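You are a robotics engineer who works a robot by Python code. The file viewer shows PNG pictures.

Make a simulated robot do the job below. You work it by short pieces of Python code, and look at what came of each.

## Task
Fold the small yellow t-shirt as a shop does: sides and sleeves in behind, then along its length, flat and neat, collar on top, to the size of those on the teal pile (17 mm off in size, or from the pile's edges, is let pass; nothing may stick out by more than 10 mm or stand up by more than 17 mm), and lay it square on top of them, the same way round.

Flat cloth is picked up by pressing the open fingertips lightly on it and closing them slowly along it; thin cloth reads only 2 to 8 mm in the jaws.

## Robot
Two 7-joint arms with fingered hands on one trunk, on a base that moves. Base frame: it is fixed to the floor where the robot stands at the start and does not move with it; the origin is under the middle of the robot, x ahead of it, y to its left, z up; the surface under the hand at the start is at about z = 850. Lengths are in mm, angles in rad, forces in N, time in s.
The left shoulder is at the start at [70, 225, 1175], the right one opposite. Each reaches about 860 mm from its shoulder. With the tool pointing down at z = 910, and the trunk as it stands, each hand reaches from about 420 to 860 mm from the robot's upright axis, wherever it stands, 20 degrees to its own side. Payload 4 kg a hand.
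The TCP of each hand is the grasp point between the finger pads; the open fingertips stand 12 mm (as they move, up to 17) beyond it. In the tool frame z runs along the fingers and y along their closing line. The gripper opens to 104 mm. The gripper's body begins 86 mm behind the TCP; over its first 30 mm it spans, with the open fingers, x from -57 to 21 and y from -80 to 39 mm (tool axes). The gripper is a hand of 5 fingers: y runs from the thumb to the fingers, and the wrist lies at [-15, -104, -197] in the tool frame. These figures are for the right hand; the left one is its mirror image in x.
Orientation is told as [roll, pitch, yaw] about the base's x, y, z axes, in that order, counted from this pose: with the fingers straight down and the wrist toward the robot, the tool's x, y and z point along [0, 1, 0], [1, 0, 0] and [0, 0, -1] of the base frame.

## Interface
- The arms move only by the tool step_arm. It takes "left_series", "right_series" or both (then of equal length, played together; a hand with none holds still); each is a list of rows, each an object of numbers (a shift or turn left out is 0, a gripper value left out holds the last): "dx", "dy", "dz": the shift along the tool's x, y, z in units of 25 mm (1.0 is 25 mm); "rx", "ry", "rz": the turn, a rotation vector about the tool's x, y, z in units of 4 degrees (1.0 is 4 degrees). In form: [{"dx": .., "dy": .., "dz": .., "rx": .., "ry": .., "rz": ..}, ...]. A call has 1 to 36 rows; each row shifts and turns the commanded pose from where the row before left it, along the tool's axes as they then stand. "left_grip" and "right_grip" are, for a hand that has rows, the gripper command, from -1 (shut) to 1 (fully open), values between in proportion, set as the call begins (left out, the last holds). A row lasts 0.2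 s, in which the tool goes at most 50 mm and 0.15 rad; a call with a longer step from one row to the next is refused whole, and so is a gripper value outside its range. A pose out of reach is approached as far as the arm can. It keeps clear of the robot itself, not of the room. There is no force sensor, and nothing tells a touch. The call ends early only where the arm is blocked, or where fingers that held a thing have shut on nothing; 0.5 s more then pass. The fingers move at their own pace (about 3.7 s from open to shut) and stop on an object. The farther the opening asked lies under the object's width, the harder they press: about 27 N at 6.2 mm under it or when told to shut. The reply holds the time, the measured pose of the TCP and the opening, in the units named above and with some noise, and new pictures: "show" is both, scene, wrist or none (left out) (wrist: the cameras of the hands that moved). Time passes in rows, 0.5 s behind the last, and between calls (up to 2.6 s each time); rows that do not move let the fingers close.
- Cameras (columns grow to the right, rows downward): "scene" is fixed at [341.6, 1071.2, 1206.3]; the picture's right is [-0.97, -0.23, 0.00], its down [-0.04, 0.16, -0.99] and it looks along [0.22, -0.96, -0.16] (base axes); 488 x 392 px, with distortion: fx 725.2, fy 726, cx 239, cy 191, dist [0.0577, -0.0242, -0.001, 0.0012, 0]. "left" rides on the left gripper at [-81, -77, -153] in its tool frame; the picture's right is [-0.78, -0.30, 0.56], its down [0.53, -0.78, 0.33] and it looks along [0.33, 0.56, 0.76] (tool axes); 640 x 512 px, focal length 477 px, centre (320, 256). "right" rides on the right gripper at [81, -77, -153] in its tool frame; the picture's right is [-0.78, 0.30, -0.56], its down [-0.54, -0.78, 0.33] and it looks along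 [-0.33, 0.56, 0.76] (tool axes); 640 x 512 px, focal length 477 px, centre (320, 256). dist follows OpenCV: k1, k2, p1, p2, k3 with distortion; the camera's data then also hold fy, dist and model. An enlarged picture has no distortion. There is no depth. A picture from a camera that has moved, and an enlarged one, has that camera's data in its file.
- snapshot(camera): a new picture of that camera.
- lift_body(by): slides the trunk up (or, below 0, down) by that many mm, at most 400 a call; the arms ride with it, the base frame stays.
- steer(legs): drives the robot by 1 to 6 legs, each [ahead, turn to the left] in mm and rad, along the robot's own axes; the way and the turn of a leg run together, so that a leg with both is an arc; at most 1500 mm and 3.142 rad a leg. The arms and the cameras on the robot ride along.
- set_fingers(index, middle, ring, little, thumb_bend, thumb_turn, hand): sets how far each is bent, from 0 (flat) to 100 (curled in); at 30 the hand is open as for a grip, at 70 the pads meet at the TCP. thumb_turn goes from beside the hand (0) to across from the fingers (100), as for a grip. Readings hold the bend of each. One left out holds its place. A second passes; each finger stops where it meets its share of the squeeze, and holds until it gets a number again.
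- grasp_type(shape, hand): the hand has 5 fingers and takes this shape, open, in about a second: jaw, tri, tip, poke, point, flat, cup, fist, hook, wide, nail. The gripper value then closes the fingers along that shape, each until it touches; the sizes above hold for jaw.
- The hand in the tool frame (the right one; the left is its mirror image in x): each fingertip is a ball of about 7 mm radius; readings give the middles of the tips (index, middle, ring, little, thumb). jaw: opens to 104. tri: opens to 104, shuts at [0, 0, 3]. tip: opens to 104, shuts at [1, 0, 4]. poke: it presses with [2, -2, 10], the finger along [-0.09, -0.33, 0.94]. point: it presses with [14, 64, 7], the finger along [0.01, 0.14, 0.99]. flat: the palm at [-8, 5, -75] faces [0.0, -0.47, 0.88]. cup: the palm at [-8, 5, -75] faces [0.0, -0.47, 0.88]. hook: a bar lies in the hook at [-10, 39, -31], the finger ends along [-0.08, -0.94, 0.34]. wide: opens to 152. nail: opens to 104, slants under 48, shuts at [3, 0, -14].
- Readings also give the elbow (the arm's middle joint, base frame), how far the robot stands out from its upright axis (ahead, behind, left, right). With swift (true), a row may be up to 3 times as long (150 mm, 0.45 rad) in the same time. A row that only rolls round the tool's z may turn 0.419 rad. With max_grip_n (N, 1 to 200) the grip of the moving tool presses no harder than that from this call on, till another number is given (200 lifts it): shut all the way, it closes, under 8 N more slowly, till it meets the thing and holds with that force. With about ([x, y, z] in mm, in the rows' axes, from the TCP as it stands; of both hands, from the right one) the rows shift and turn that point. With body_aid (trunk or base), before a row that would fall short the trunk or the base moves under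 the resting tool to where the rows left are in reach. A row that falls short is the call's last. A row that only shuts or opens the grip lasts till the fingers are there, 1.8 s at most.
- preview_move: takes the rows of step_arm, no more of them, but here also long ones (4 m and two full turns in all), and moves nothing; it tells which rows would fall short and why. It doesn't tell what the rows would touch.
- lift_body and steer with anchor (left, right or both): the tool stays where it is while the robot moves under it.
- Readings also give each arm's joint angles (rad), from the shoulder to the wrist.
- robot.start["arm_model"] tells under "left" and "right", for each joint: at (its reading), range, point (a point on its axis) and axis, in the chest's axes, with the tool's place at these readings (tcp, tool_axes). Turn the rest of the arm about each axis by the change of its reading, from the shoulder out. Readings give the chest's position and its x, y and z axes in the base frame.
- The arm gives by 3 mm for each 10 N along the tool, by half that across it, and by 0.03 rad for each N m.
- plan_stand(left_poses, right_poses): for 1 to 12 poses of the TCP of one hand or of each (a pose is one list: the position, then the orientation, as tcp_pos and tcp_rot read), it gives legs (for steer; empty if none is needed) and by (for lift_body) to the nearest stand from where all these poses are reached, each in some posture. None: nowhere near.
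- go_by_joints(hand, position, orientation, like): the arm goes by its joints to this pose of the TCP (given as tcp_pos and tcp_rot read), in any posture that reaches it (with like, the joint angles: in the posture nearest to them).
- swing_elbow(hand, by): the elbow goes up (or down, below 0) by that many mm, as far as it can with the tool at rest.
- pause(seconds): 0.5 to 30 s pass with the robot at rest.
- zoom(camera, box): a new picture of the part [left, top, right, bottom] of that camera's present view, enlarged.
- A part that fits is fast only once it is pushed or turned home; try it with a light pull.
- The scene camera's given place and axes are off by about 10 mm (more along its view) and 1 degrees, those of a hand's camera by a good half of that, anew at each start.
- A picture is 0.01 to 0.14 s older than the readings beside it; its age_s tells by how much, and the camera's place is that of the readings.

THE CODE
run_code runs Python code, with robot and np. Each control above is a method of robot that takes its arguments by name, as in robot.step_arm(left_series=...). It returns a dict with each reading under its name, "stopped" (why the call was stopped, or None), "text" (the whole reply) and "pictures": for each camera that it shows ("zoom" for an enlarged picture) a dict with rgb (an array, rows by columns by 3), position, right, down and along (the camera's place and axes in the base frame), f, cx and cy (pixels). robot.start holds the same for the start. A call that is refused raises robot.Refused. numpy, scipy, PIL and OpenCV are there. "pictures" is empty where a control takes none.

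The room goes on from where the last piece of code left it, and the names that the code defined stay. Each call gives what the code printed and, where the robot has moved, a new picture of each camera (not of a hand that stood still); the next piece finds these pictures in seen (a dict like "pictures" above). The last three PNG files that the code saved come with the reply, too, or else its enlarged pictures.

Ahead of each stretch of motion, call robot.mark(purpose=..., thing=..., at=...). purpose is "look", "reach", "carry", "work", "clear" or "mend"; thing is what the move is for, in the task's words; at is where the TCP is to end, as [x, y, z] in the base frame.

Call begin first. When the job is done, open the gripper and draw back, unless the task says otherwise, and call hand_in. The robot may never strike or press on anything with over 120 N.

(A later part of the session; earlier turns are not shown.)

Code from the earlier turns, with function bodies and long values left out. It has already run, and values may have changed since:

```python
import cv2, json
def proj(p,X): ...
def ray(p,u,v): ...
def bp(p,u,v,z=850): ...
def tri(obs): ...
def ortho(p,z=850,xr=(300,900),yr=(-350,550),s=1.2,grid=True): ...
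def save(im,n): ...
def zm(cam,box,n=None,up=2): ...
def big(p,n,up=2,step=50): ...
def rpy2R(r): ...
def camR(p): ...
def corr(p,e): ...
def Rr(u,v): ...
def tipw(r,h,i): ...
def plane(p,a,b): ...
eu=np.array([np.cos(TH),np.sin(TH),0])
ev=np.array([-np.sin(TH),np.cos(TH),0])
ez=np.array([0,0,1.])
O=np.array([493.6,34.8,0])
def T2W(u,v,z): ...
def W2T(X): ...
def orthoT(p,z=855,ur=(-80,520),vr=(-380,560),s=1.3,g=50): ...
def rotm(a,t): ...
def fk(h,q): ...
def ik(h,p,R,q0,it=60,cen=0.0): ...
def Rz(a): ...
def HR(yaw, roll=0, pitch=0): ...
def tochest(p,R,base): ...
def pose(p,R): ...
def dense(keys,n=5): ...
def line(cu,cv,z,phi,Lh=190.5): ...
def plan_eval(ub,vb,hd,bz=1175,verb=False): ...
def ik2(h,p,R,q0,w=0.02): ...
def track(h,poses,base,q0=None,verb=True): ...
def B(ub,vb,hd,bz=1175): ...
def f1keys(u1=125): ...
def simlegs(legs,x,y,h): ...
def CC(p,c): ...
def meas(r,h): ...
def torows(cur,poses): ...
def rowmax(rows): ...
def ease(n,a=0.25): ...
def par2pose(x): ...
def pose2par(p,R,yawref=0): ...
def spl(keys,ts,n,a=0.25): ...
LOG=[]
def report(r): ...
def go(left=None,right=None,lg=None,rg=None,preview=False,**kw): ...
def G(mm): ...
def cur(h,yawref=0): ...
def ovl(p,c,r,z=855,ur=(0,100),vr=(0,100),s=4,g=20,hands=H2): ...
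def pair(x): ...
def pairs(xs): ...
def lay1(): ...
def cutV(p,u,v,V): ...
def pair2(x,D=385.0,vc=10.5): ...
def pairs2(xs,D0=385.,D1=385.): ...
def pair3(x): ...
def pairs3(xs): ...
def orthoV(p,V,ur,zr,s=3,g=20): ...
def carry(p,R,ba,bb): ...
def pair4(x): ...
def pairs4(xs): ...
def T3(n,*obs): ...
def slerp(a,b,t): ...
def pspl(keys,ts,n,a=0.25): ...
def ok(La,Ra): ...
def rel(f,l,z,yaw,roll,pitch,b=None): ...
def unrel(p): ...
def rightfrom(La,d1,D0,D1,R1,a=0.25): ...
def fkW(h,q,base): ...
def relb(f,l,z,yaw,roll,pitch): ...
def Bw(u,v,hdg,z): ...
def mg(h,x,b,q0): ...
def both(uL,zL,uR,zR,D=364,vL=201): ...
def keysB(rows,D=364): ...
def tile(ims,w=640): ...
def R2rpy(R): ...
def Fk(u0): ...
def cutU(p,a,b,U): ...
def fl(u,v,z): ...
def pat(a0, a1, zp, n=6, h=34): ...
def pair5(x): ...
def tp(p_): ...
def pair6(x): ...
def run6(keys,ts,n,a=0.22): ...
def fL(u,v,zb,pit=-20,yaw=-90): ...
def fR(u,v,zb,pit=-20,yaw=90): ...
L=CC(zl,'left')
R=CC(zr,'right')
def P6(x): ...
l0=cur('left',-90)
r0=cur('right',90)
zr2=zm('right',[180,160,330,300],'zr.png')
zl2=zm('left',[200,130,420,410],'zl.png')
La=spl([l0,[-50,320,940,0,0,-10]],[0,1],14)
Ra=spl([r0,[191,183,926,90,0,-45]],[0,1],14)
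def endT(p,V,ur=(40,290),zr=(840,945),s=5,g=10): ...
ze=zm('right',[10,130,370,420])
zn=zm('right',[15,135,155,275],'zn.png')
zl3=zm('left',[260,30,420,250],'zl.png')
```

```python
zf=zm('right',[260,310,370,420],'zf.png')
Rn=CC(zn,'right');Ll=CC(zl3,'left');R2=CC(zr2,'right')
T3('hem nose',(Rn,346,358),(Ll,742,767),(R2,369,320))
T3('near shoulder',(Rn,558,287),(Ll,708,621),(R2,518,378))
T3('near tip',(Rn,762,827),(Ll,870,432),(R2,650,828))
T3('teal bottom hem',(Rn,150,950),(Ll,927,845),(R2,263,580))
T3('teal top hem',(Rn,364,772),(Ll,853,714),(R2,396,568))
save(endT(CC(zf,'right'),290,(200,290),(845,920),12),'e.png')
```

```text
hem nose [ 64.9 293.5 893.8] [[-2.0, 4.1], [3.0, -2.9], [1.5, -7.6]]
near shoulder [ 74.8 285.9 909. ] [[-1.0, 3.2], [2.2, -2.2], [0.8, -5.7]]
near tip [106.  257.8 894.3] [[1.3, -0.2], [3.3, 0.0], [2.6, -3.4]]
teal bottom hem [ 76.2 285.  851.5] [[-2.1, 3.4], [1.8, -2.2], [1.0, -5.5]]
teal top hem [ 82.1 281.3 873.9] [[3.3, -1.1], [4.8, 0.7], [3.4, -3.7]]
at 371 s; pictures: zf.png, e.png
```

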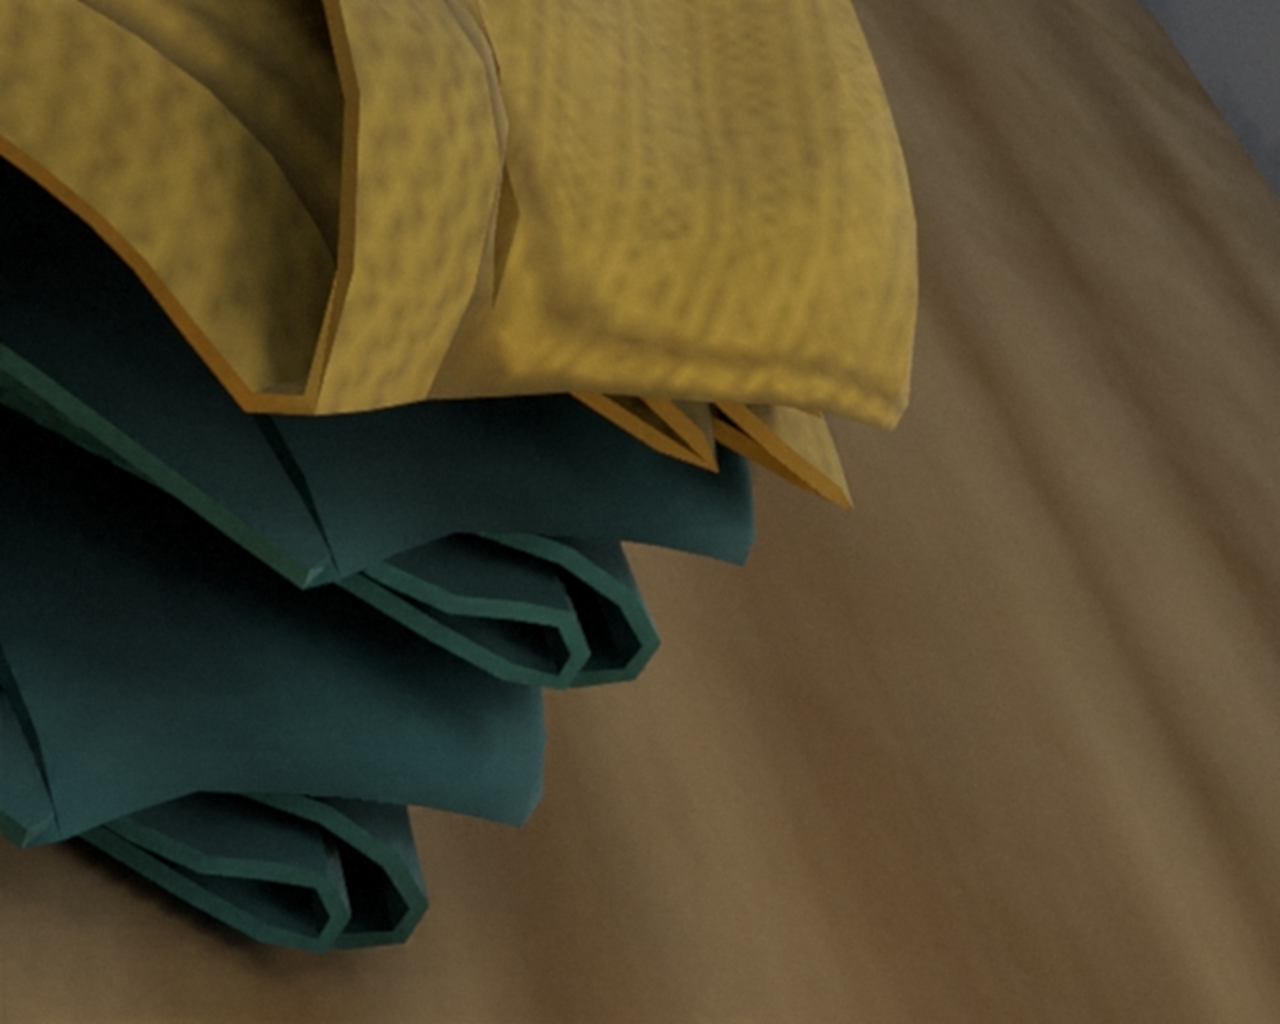

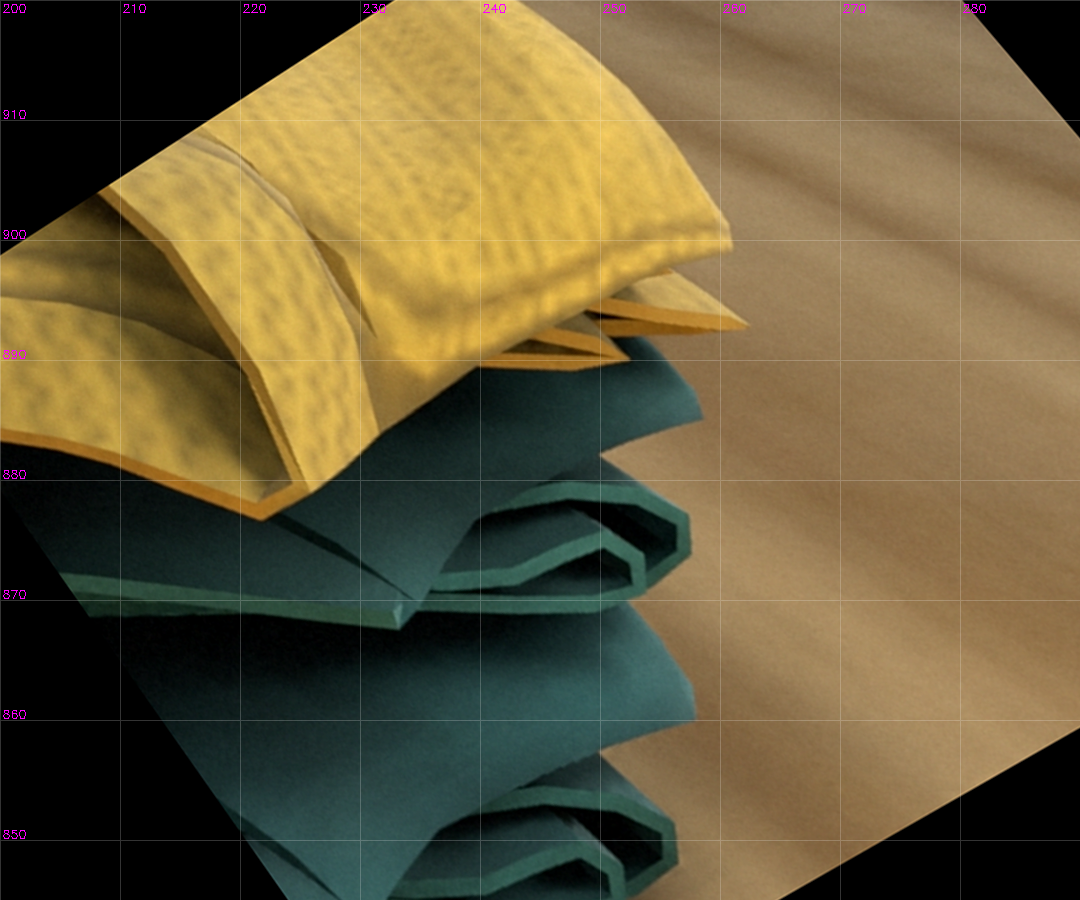

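```python
MID=np.array([10.3,105.5,-19.6])
def byTip(tip,u,v,z,yaw,ro,pi):
    p=T2W(u,v,z)-HR(yaw,ro,pi)@tip
    return np.r_[W2T(p),yaw,ro,pi]
a=byTip(MID,48,304,899,-10,0,-15);print(a)
robot.mark(purpose='reach',thing='hem corner of the small yellow t-shirt',at=T2W(*a[:3]).tolist())
La=spl([cur('left'),a],[0,1],7)
if ok(list(La),None):
    r=go(list(La),None)
    for i in range(5): print(W2T(tipw(r,'left',i)).round(1))
    ze=zm('right',[0,110,370,420]);save(endT(CC(ze,'right'),295,(30,290)),'e.png')
    zn=zm('right',[0,110,140,250],'zn.png')
```

```text
[-49.14979708 310.67123629 852.76244455 -10.           0.         -15.        ]
left 7 [16.599  0.037]
t 372.9 stopped None
left meas [-49.9 310.3 852.3 -10.1  -0.1 -15. ] meas-cmd [-0.8 -0.4 -0.5 -0.1 -0.1 -0. ] open 0.0 q [0.59, 0.8, -1.44, 2.31, -0.13, -1.14, 1.18]
right meas [190.4 183.2 926.2  90.1  -0.1 -44.8] meas-cmd [-0.6  0.2  0.2  0.1 -0.1  0.2] open 96.0 q [0.72, 0.74, -0.89, 1.3, 2.49, -0.9, -1.64]
[ 32.9 282.9 900.4]
[ 47.2 303.5 898.5]
[ 41.8 327.7 901. ]
[ 20.8 353.4 906. ]
[-15.5 263.6 911.9]
at 373 s; pictures: scene, left, e.png, zn.png
```

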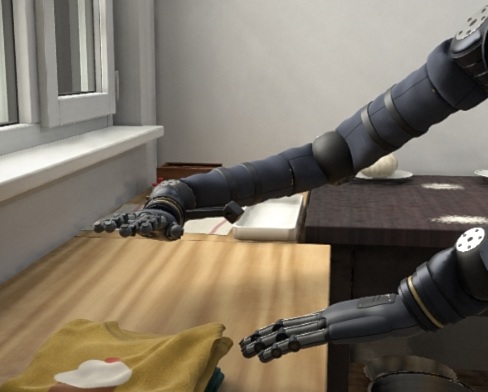

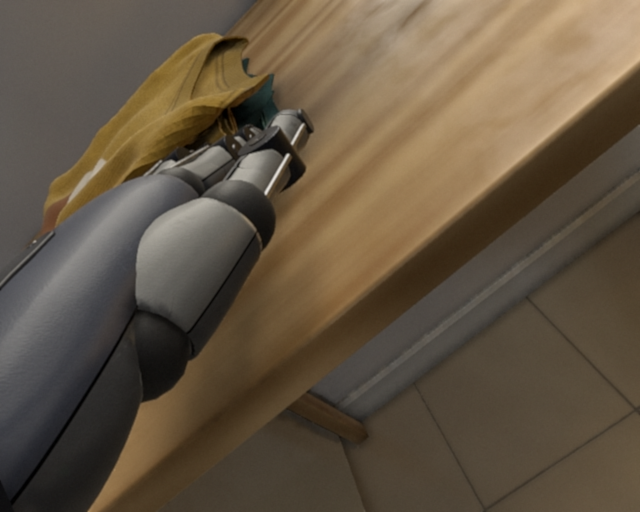

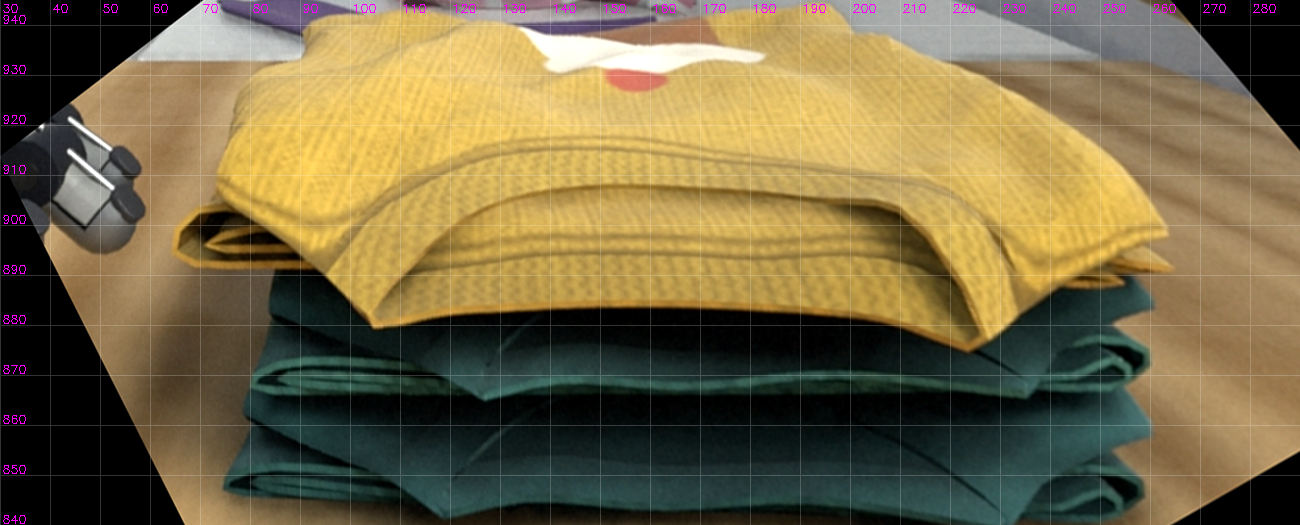

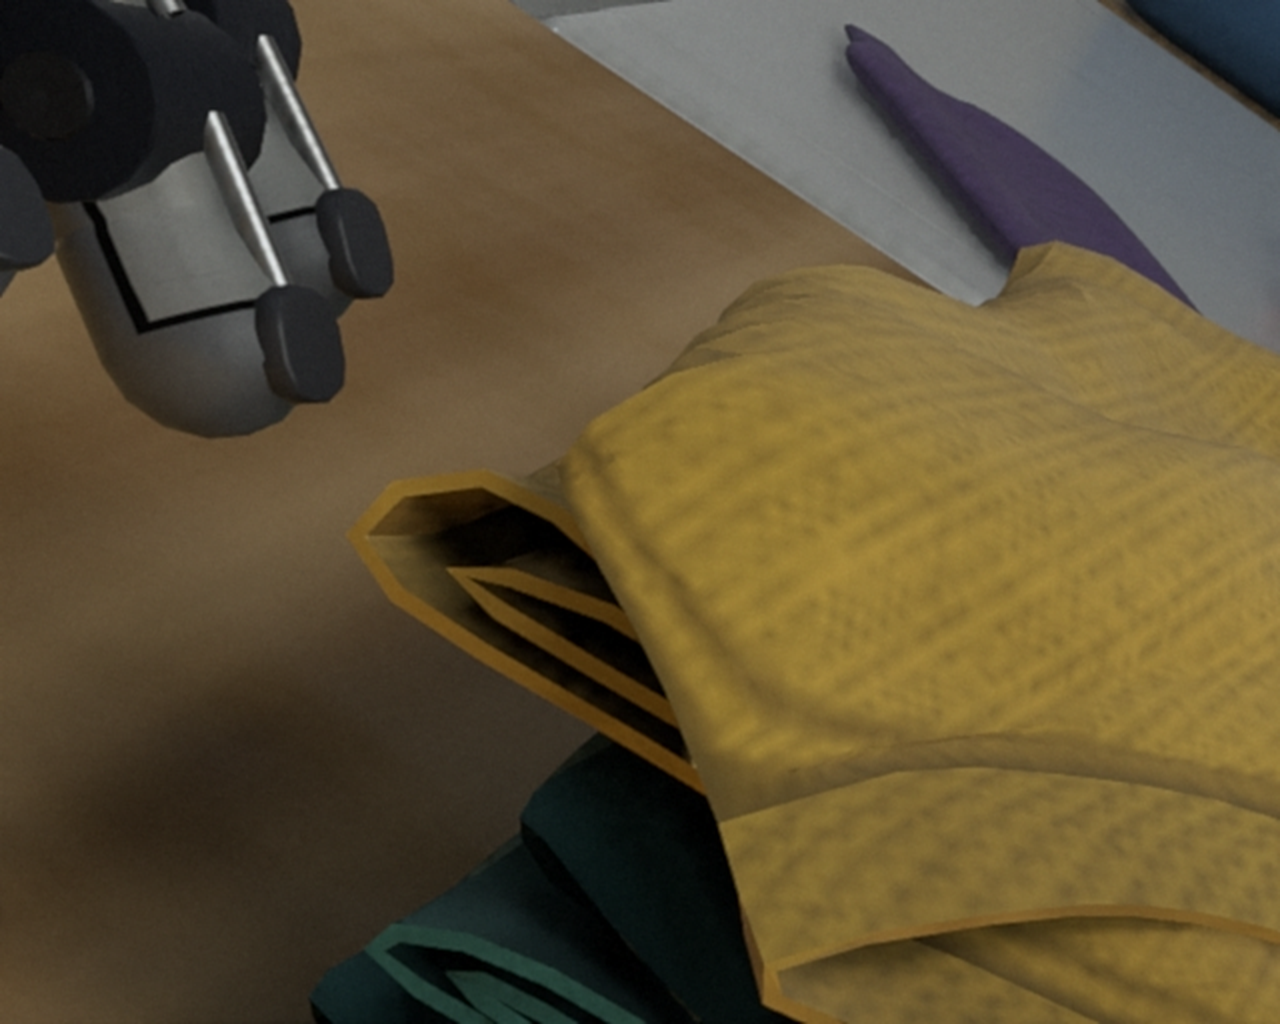

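```python
b=byTip(MID,71,304,897,-10,0,-15)
robot.mark(purpose='work',thing='hem corner of the small yellow t-shirt (tuck in)',at=T2W(*b[:3]).tolist())
m=byTip(MID,56,304,897,-10,0,-15)
La=spl([cur('left'),m,b],[0,0.3,1],7)
if ok(list(La),None):
    r=go(list(La),None)
    for i in range(5): print(W2T(tipw(r,'left',i)).round(1))
    ze=zm('right',[0,110,370,420]);save(endT(CC(ze,'right'),295,(30,290)),'e.png')
    zn=zm('right',[0,110,140,250],'zn.png')
```

```text
left 7 [4.615 0.   ]
t 374.6 stopped None
left meas [-27.3 310.5 850.4 -10.1   0.  -14.9] meas-cmd [-1.1 -0.2 -0.4 -0.1  0.   0.1] open 0.0 q [0.62, 0.76, -1.41, 2.25, -0.08, -1.11, 1.16]
right meas [190.4 183.2 926.2  90.1  -0.1 -44.8] meas-cmd [-0.6  0.2  0.2  0.1 -0.1  0.2] open 96.0 q [0.72, 0.74, -0.89, 1.3, 2.49, -0.9, -1.64]
[ 55.6 283.  898.3]
[ 70.  303.6 896.5]
[ 64.6 327.8 899. ]
[ 43.5 353.5 904.1]
[  7.3 263.7 909.9]
at 375 s; pictures: scene, left, e.png, zn.png
```

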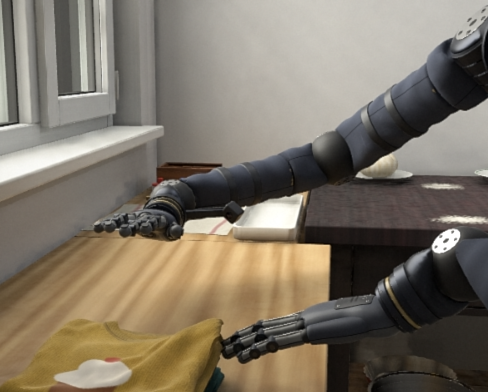

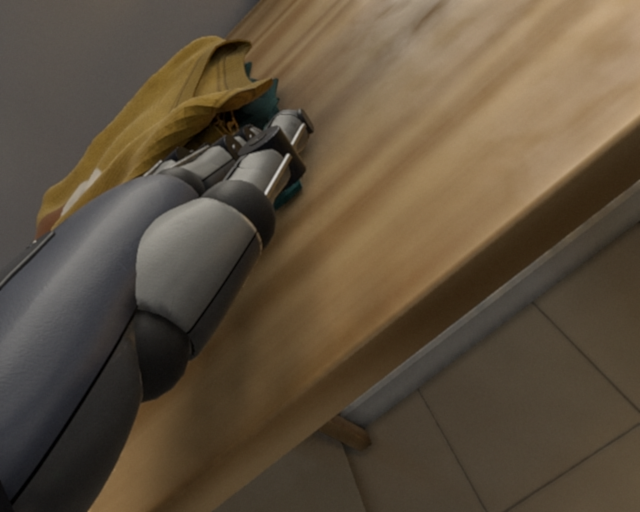

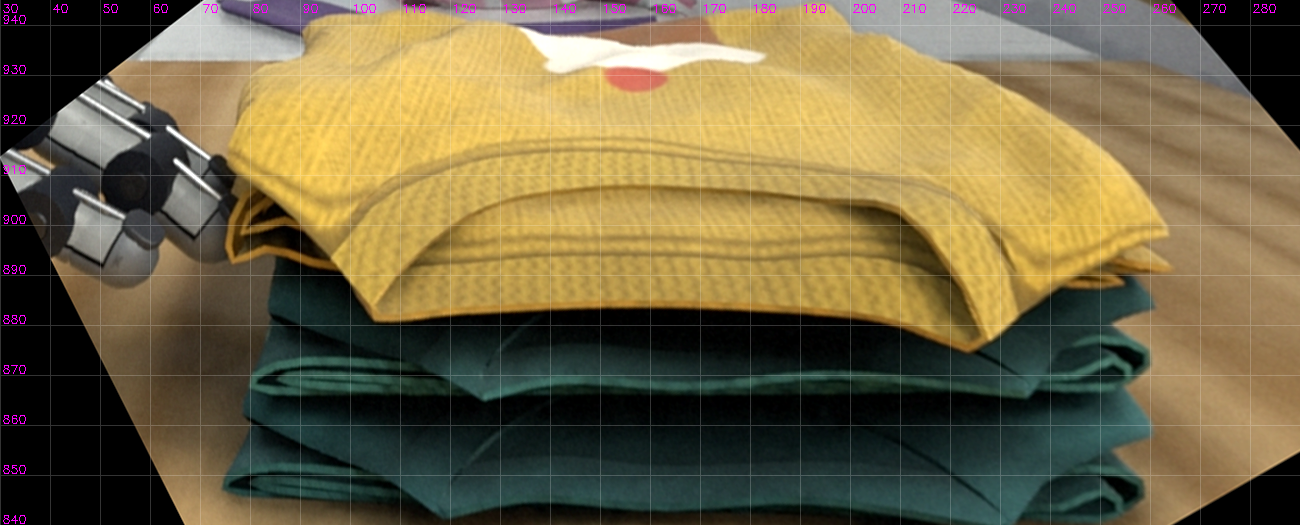

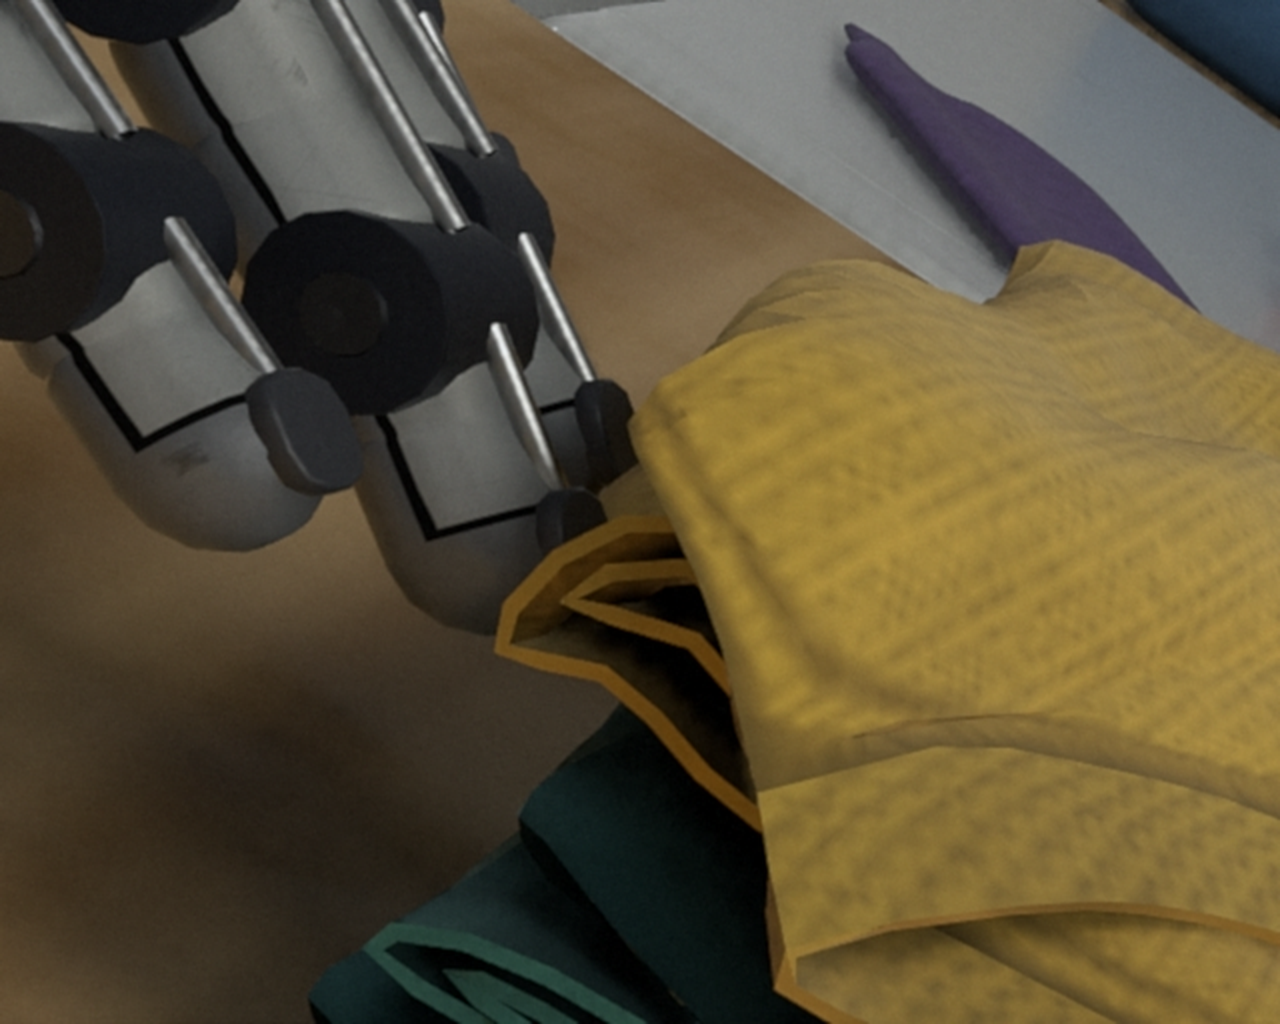

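```python
b2=byTip(MID,75,304,898,-10,0,-15);c=byTip(MID,50,304,899,-10,0,-15)
La=[(b+b2)/2,b2,b2,b2]+list(spl([b2,c],[0,1],6))
if ok(list(La),None):
    r=go(list(La),None)
    ze=zm('right',[0,110,370,420]);save(endT(CC(ze,'right'),295,(30,290)),'e.png')
    zn=zm('right',[0,110,140,250],'zn.png');zs=zm('scene',[0,290,240,392],'zs.png')
```

```text
left 10 [5.361 0.   ]
t 376.8 stopped None
left meas [-47.8 310.  852.9 -10.1   0.  -15. ] meas-cmd [-0.7 -0.7  0.1 -0.1  0.  -0. ] open 0.0 q [0.6, 0.79, -1.44, 2.31, -0.13, -1.14, 1.18]
right meas [190.3 183.2 926.3  90.1  -0.1 -44.9] meas-cmd [-0.7  0.2  0.3  0.1 -0.1  0.1] open 96.0 q [0.72, 0.74, -0.89, 1.3, 2.49, -0.9, -1.64]
at 377 s; pictures: scene, left, e.png, zn.png, zs.png
```

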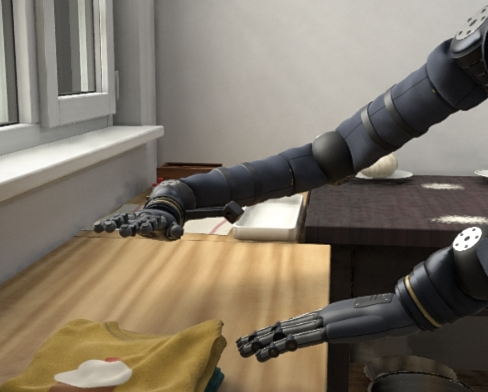

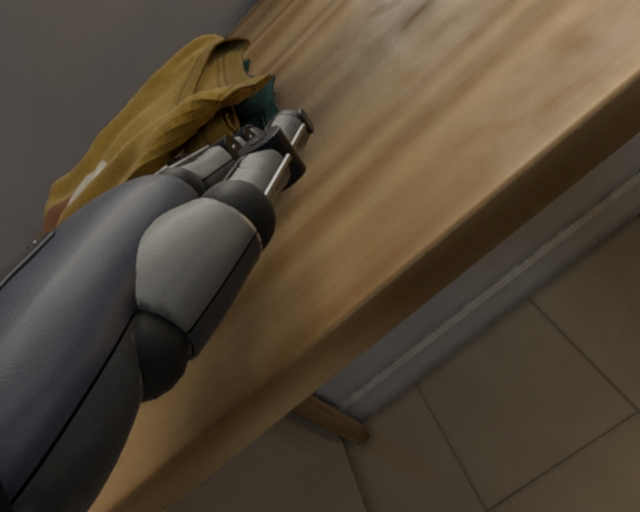

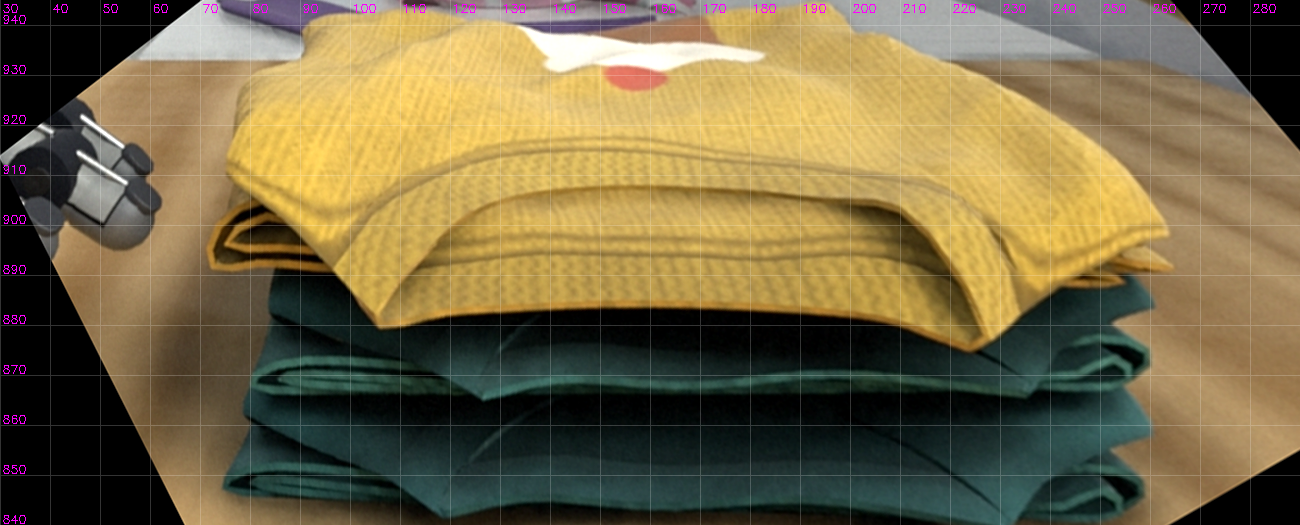

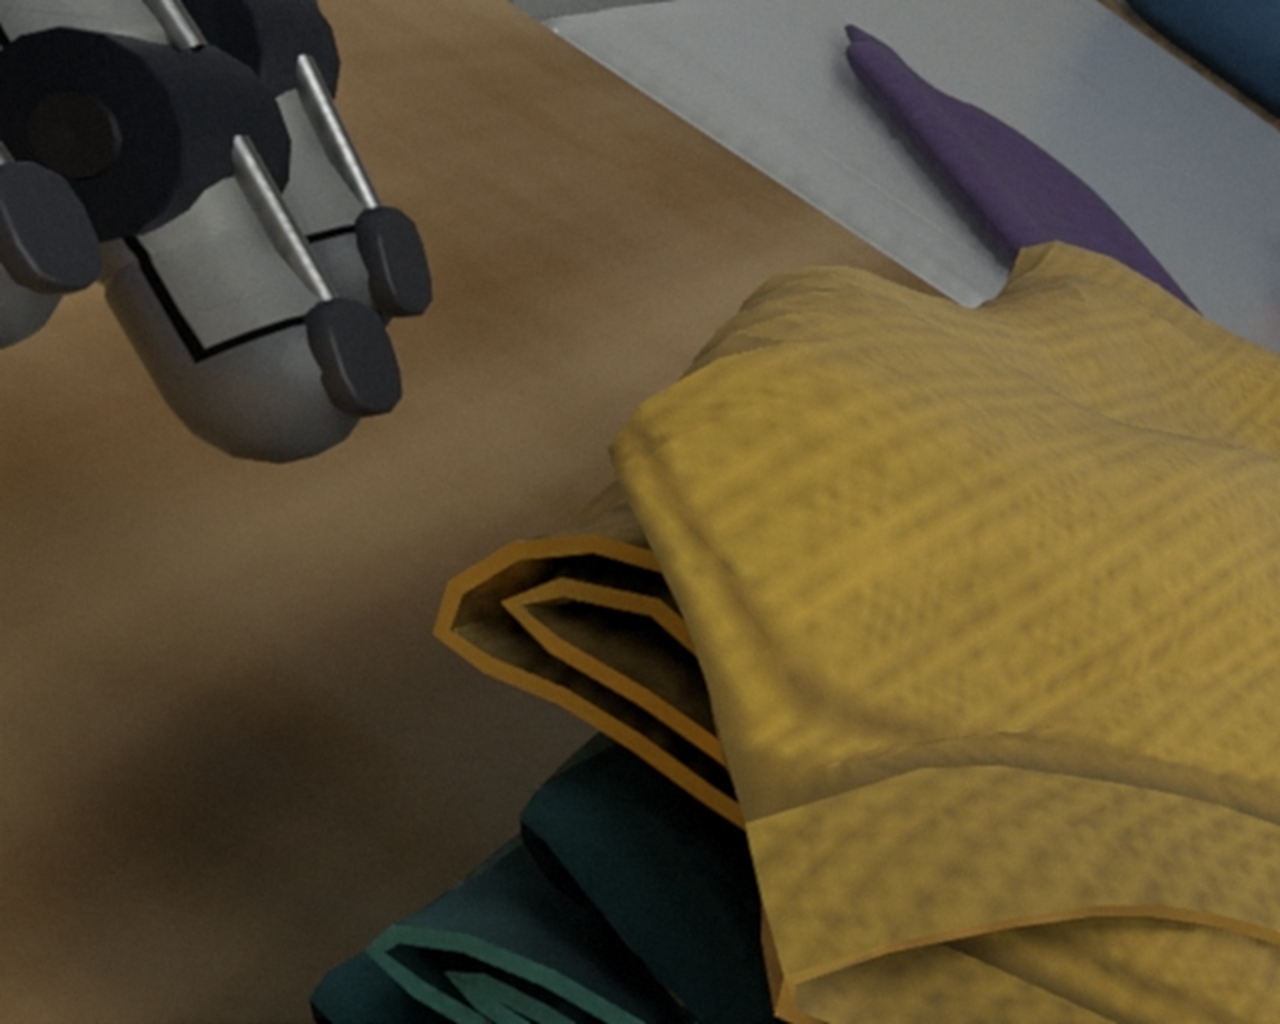

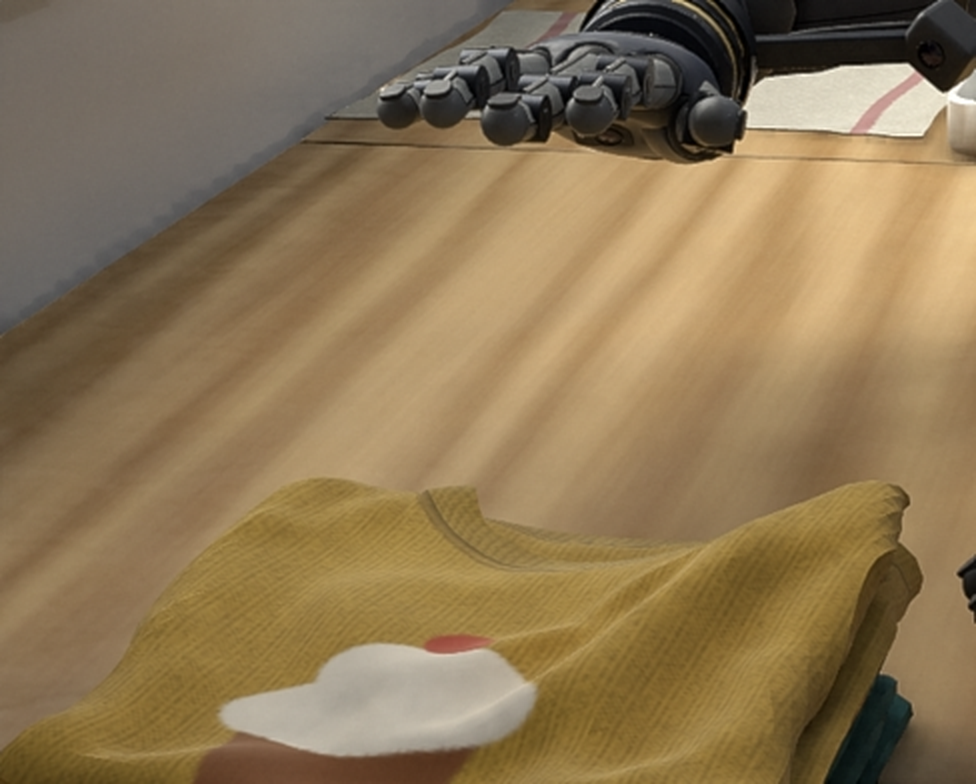

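```python
def sideT(p,U,vr=(240,510),zr=(850,945),s=5,g=10):
    W=int((vr[1]-vr[0])*s);H=int((zr[1]-zr[0])*s)
    vv,zz=np.meshgrid(vr[1]-np.arange(W)/s,zr[1]-np.arange(H)/s)
    Pw=O+U*eu+vv.reshape(-1,1)*ev+zz.reshape(-1,1)*ez
    uv=proj(p,Pw).reshape(H,W,2).astype(np.float32)
    im=cv2.remap(np.ascontiguousarray(p['rgb']),uv[...,0],uv[...,1],cv2.INTER_CUBIC)
    im=np.clip(im.astype(float)*1.7,0,255).astype(np.uint8);o=im.copy()
    for x in range(int(np.ceil(vr[0]/g))*g,int(vr[1])+1,g):
        c=int(round((vr[1]-x)*s));cv2.line(o,(c,0),(c,H),(255,255,255),1)
        for q in (im,o):cv2.putText(q,str(x),(c+2,12),0,0.4,(255,0,255),1)
    for y in range(int(np.ceil(zr[0]/g))*g,int(zr[1])+1,g):
        r_=int(round((zr[1]-y)*s));cv2.line(o,(0,r_),(W,r_),(255,255,255),1)
        for q in (im,o):cv2.putText(q,str(y),(2,r_-2),0,0.4,(255,0,255),1)
    return cv2.addWeighted(im,0.8,o,0.2,0)
zl4=zm('left',[20,20,300,250],'zl.png');L4=CC(zl4,'left');print(W2T(L4['position']))
save(sideT(L4,85),'sd.png')
S=CC(zs,'scene')
for V in (290,300,320): print(cutV(S,872/2,480/2,V),cutV(S,320/2,478/2,V))
```

```text
[-181.05015598  250.09218011  985.07722067]
[ 85. 290. 924.] [242. 290. 917.]
[ 83. 300. 928.] [238. 300. 921.]
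[ 80. 320. 935.] [231. 320. 929.]
at 377 s; pictures: zl.png, sd.png
```

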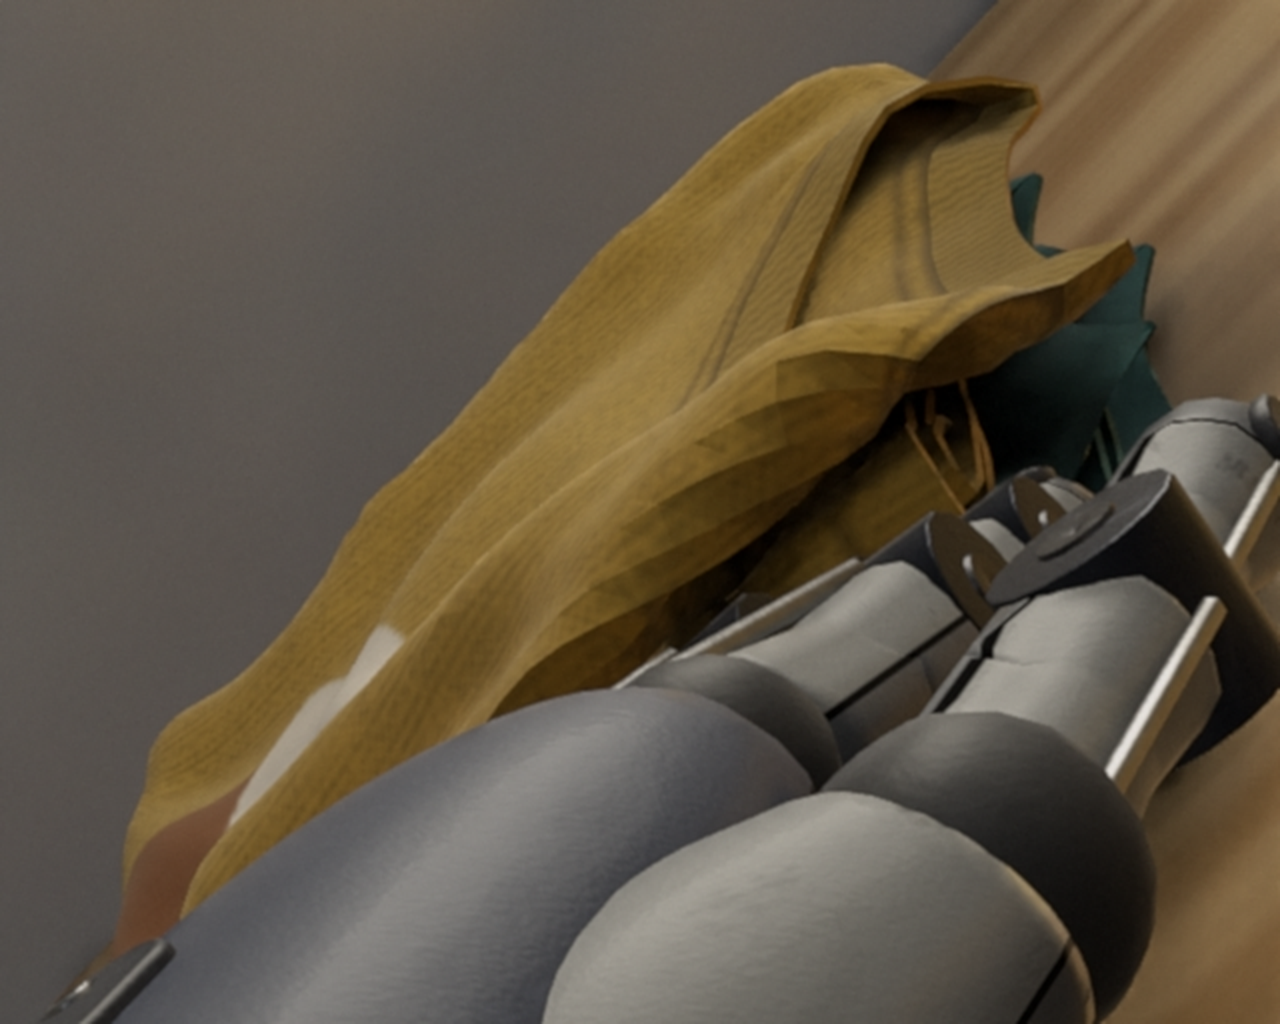

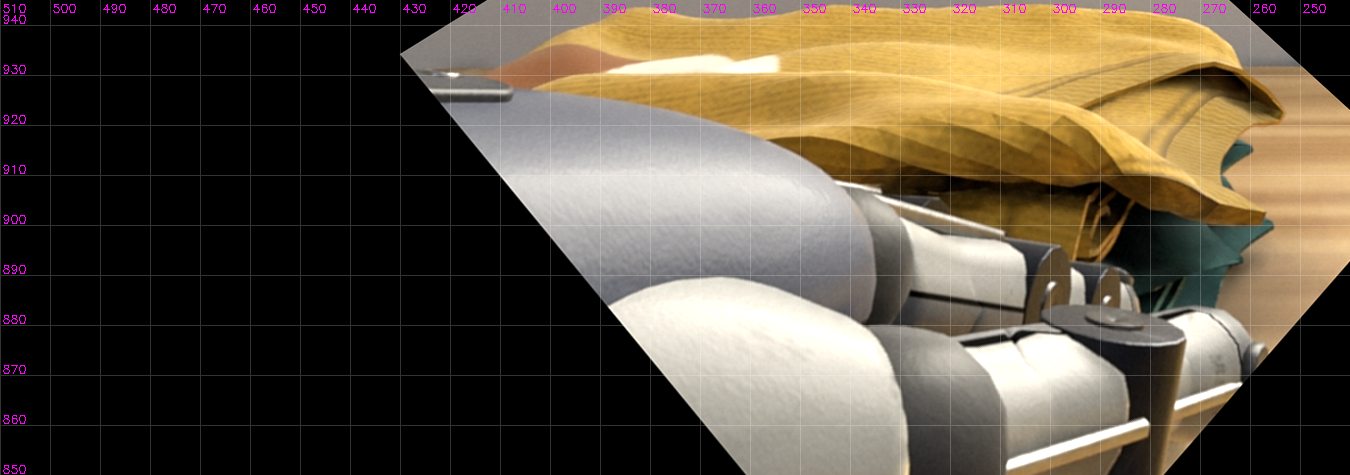

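```python
E=CC(ze,'right')
def pe(u,z,V=295):
    x=proj(E,(O+u*eu+V*ev+z*ez)[None])[0];return (E,2*(x[0]+.25),2*(x[1]+.25))
T3('teal bottom near tip',(Ll,943,565),(R2,590,921),pe(119,841.5))
T3('teal top near tip',(R2,755,898),pe(127,865),(L4,1155,326))
T3('teal bottom far tip',(Ll,797,255),(R,497,868),pe(232.5,839))
T3('yellow far tip',(Ll,716,113),(R,533,851),pe(227.5,877),(L4,1040,95))
T3('yellow near tip',pe(106,879.5),(L4,1128,242))
# nose silhouettes from the left camera at t=366 and t=368
L2=CC(zl2,'left')
for nm,pts,z in (('yellow',[(700,949),(620,985),(540,1006),(450,1018)],899),('teal',[(812,960),(740,985),(650,1003),(560,1018)],858)):
    print(nm,[W2T(bp(L,a/2,b/2,z)).round(1).tolist() for a,b in pts])
for nm,pts,z in (('yellow',[(590,925),(500,963),(400,990),(310,1002),(250,997),(180,990)],899),('teal',[(670,945),(600,968),(520,978),(170,995)],858)):
    print(nm,[W2T(bp(L2,a/2,b/2,z)).round(1).tolist() for a,b in pts])
print(W2T(L2['position']))
for x,y in ((872,480),(800,497),(750,522),(700,545),(650,590)):
    print((x,y),[cutV(S,x/2,y/2,V).tolist() for V in (280,295,310,325,340,360)])
```

```text
teal bottom near tip [118.1 262.2 858.6] [[1.6, -2.2], [1.0, -5.2], [-0.9, 1.7]]
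teal top near tip [125.4 262.8 879. ] [[-0.3, -4.6], [-0.2, 2.0], [0.5, -2.4]]
teal bottom far tip [215.7 257.6 859.2] [[0.1, -0.9], [0.0, -0.7], [-0.5, 0.7]]
yellow far tip [211.  254.6 892.7] [[0.1, 2.3], [-1.4, -1.2], [0.8, 3.1], [-2.4, -3.5]]
yellow near tip [106.9 257.5 895. ] [[1.5, -1.2], [1.8, 1.0]]
yellow [[97.3, 484.3, 899.0], [114.1, 488.7, 899.0], [131.5, 490.3, 899.0], [152.3, 489.8, 899.0]]
teal [[88.2, 479.6, 858.0], [104.0, 482.4, 858.0], [124.6, 483.3, 858.0], [146.5, 483.5, 858.0]]
yellow [[79.4, 479.7, 899.0], [101.9, 485.2, 899.0], [128.7, 488.7, 899.0], [154.9, 489.7, 899.0], [173.9, 487.6, 899.0], [197.4, 484.8, 899.0]]
teal [[90.3, 479.6, 858.0], [109.1, 483.1, 858.0], [131.8, 483.8, 858.0], [251.9, 480.7, 858.0]]
[-133.38745614  518.10995534 1167.16832234]
(872, 480) [[86.0, 280.0, 921.0], [84.0, 295.0, 926.0], [81.0, 310.0, 932.0], [79.0, 325.0, 937.0], [77.0, 340.0, 943.0], [73.0, 360.0, 950.0]]
(800, 497) [[107.0, 280.0, 915.0], [104.0, 295.0, 920.0], [101.0, 310.0, 926.0], [98.0, 325.0, 932.0], [95.0, 340.0, 937.0], [92.0, 360.0, 945.0]]
(750, 522) [[121.0, 280.0, 907.0], [118.0, 295.0, 912.0], [115.0, 310.0, 918.0], [112.0, 325.0, 924.0], [109.0, 340.0, 930.0], [104.0, 360.0, 938.0]]
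(700, 545) [[136.0, 280.0, 899.0], [132.0, 295.0, 905.0], [129.0, 310.0, 911.0], [125.0, 325.0, 917.0], [122.0, 340.0, 923.0], [117.0, 360.0, 931.0]]
(650, 590) [[150.0, 280.0, 885.0], [146.0, 295.0, 891.0], [143.0, 310.0, 897.0], [139.0, 325.0, 904.0], [135.0, 340.0, 910.0], [130.0, 360.0, 918.0]]
at 377 s; pictures: none, as the robot has not moved
```

```python
k1=byTip(MID,52,306,925,-14,0,-16);k2=byTip(MID,85,314,944,-28,0,-22);k3=byTip(MID,110,320,934,-35,0,-25);k4=byTip(MID,112,320,909,-35,0,-25)
for t in LOG[-1]['left_fingertips']: print(W2T(T2W(*k4[:3])+HR(*k4[3:])@np.array(t)).round(1))
robot.mark(purpose='work',thing='near shoulder of the small yellow t-shirt (pat flat)',at=T2W(*k4[:3]).tolist())
La=list(spl([cur('left'),k1,k2,k3,k4],[0,0.2,0.45,0.68,1],12))+[k4,k4]
if ok(La,None):
    r=go(La,None)
    ze=zm('right',[0,110,370,420]);save(endT(CC(ze,'right'),295,(30,290)),'e.png')
    zs=zm('scene',[0,290,240,392],'zs.png')
```

```text
[ 90.2 307.5 909. ]
[112.8 318.9 909.5]
[117.1 344.4 909.8]
[108.3 376.9 910.4]
[ 37.1 311.  912.6]
left 14 [27.984  0.138]
t 380.1 stopped None
left meas [ 33.3 361.4 846.9 -34.9   0.  -25.2] meas-cmd [-1.2 -0.3  0.2  0.1 -0.  -0.2] open 96.0 q [0.83, 0.95, -1.48, 1.93, 0.22, -0.23, 0.82]
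right meas [190.3 183.1 926.2  90.1  -0.1 -44.9] meas-cmd [-0.7  0.1  0.2  0.1 -0.1  0.1] open 96.0 q [0.72, 0.74, -0.89, 1.3, 2.49, -0.9, -1.64]
at 381 s; pictures: scene, left, e.png, zs.png
```

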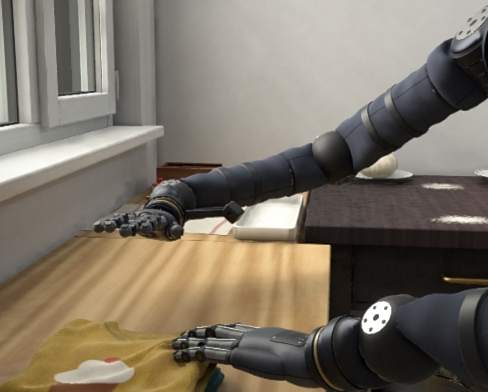

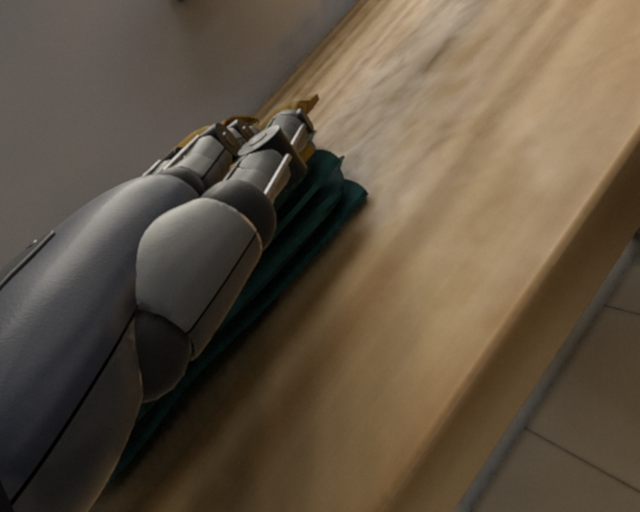

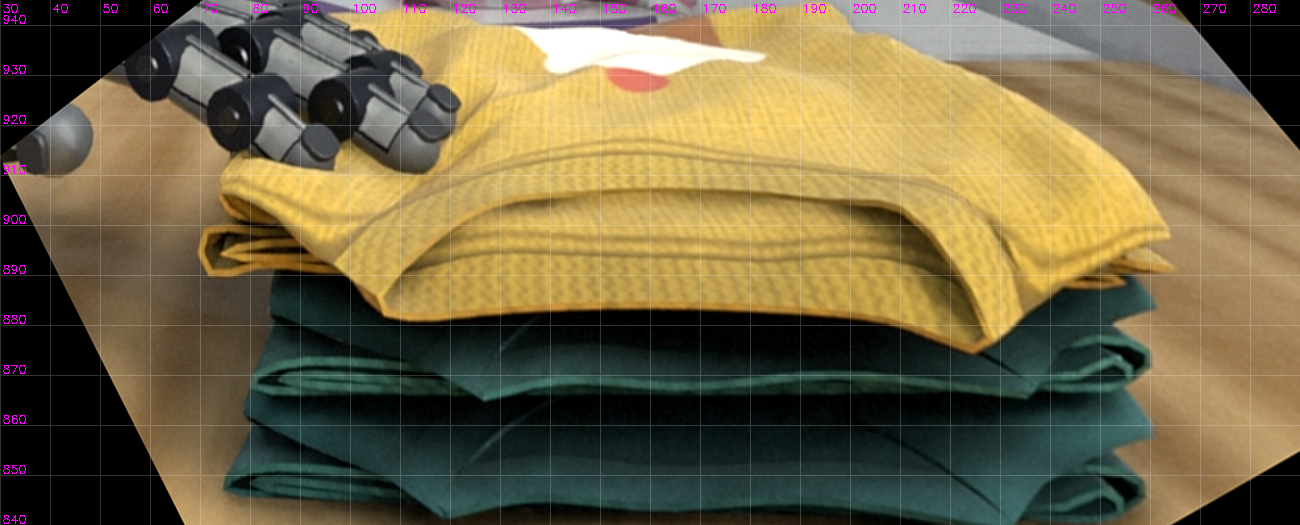

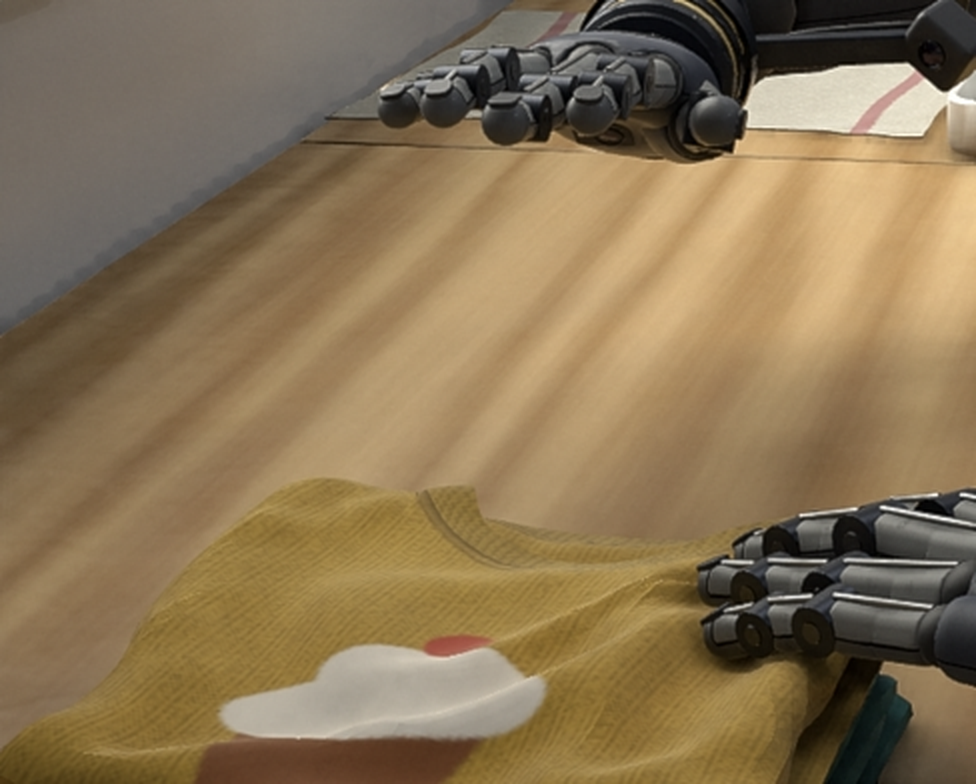

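```python
k5=byTip(MID,113,320,906,-35,0,-25)
u1=byTip(MID,113,322,934,-35,0,-25);u2=byTip(MID,136,392,936,-30,0,-25);d2=byTip(MID,136,394,907,-30,0,-25)
u3=byTip(MID,134,394,942,-30,0,-24);e1=byTip(MID,20,440,950,-20,0,-20)
La=[k5,k5,k5]+list(spl([k5,u1,u2,d2],[0,0.3,0.7,1],11))+[d2,d2]+list(spl([d2,u3,e1],[0,0.35,1],11))
if ok(La,None):
    r=go(La,None)
    ze=zm('right',[0,110,370,420]);save(endT(CC(ze,'right'),295,(30,290)),'e.png')
    zs=zm('scene',[0,290,240,392],'zs.png')
    pl=robot.snapshot(camera='left')['pictures']['left'];save(sideT(CC(pl,'left'),85),'sd.png');print(W2T(pl['position']))
```

```text
left 27 [30.827  0.046]
t 386.9 stopped None
left meas [-71.5 461.7 895.9 -20.3  -0.1 -20.2] meas-cmd [-1.1 -0.3  0.4 -0.3 -0.1 -0.2] open 96.0 q [0.68, 1.42, -1.38, 2.31, -0.03, -0.36, 1.18]
right meas [190.3 183.3 926.3  90.1  -0.1 -44.9] meas-cmd [-0.7  0.3  0.3  0.1 -0.1  0.1] open 96.0 q [0.72, 0.74, -0.89, 1.3, 2.49, -0.9, -1.64]
[-216.68376929  428.4841002  1012.8       ]
at 387 s; pictures: scene, left, e.png, zs.png, sd.png
```

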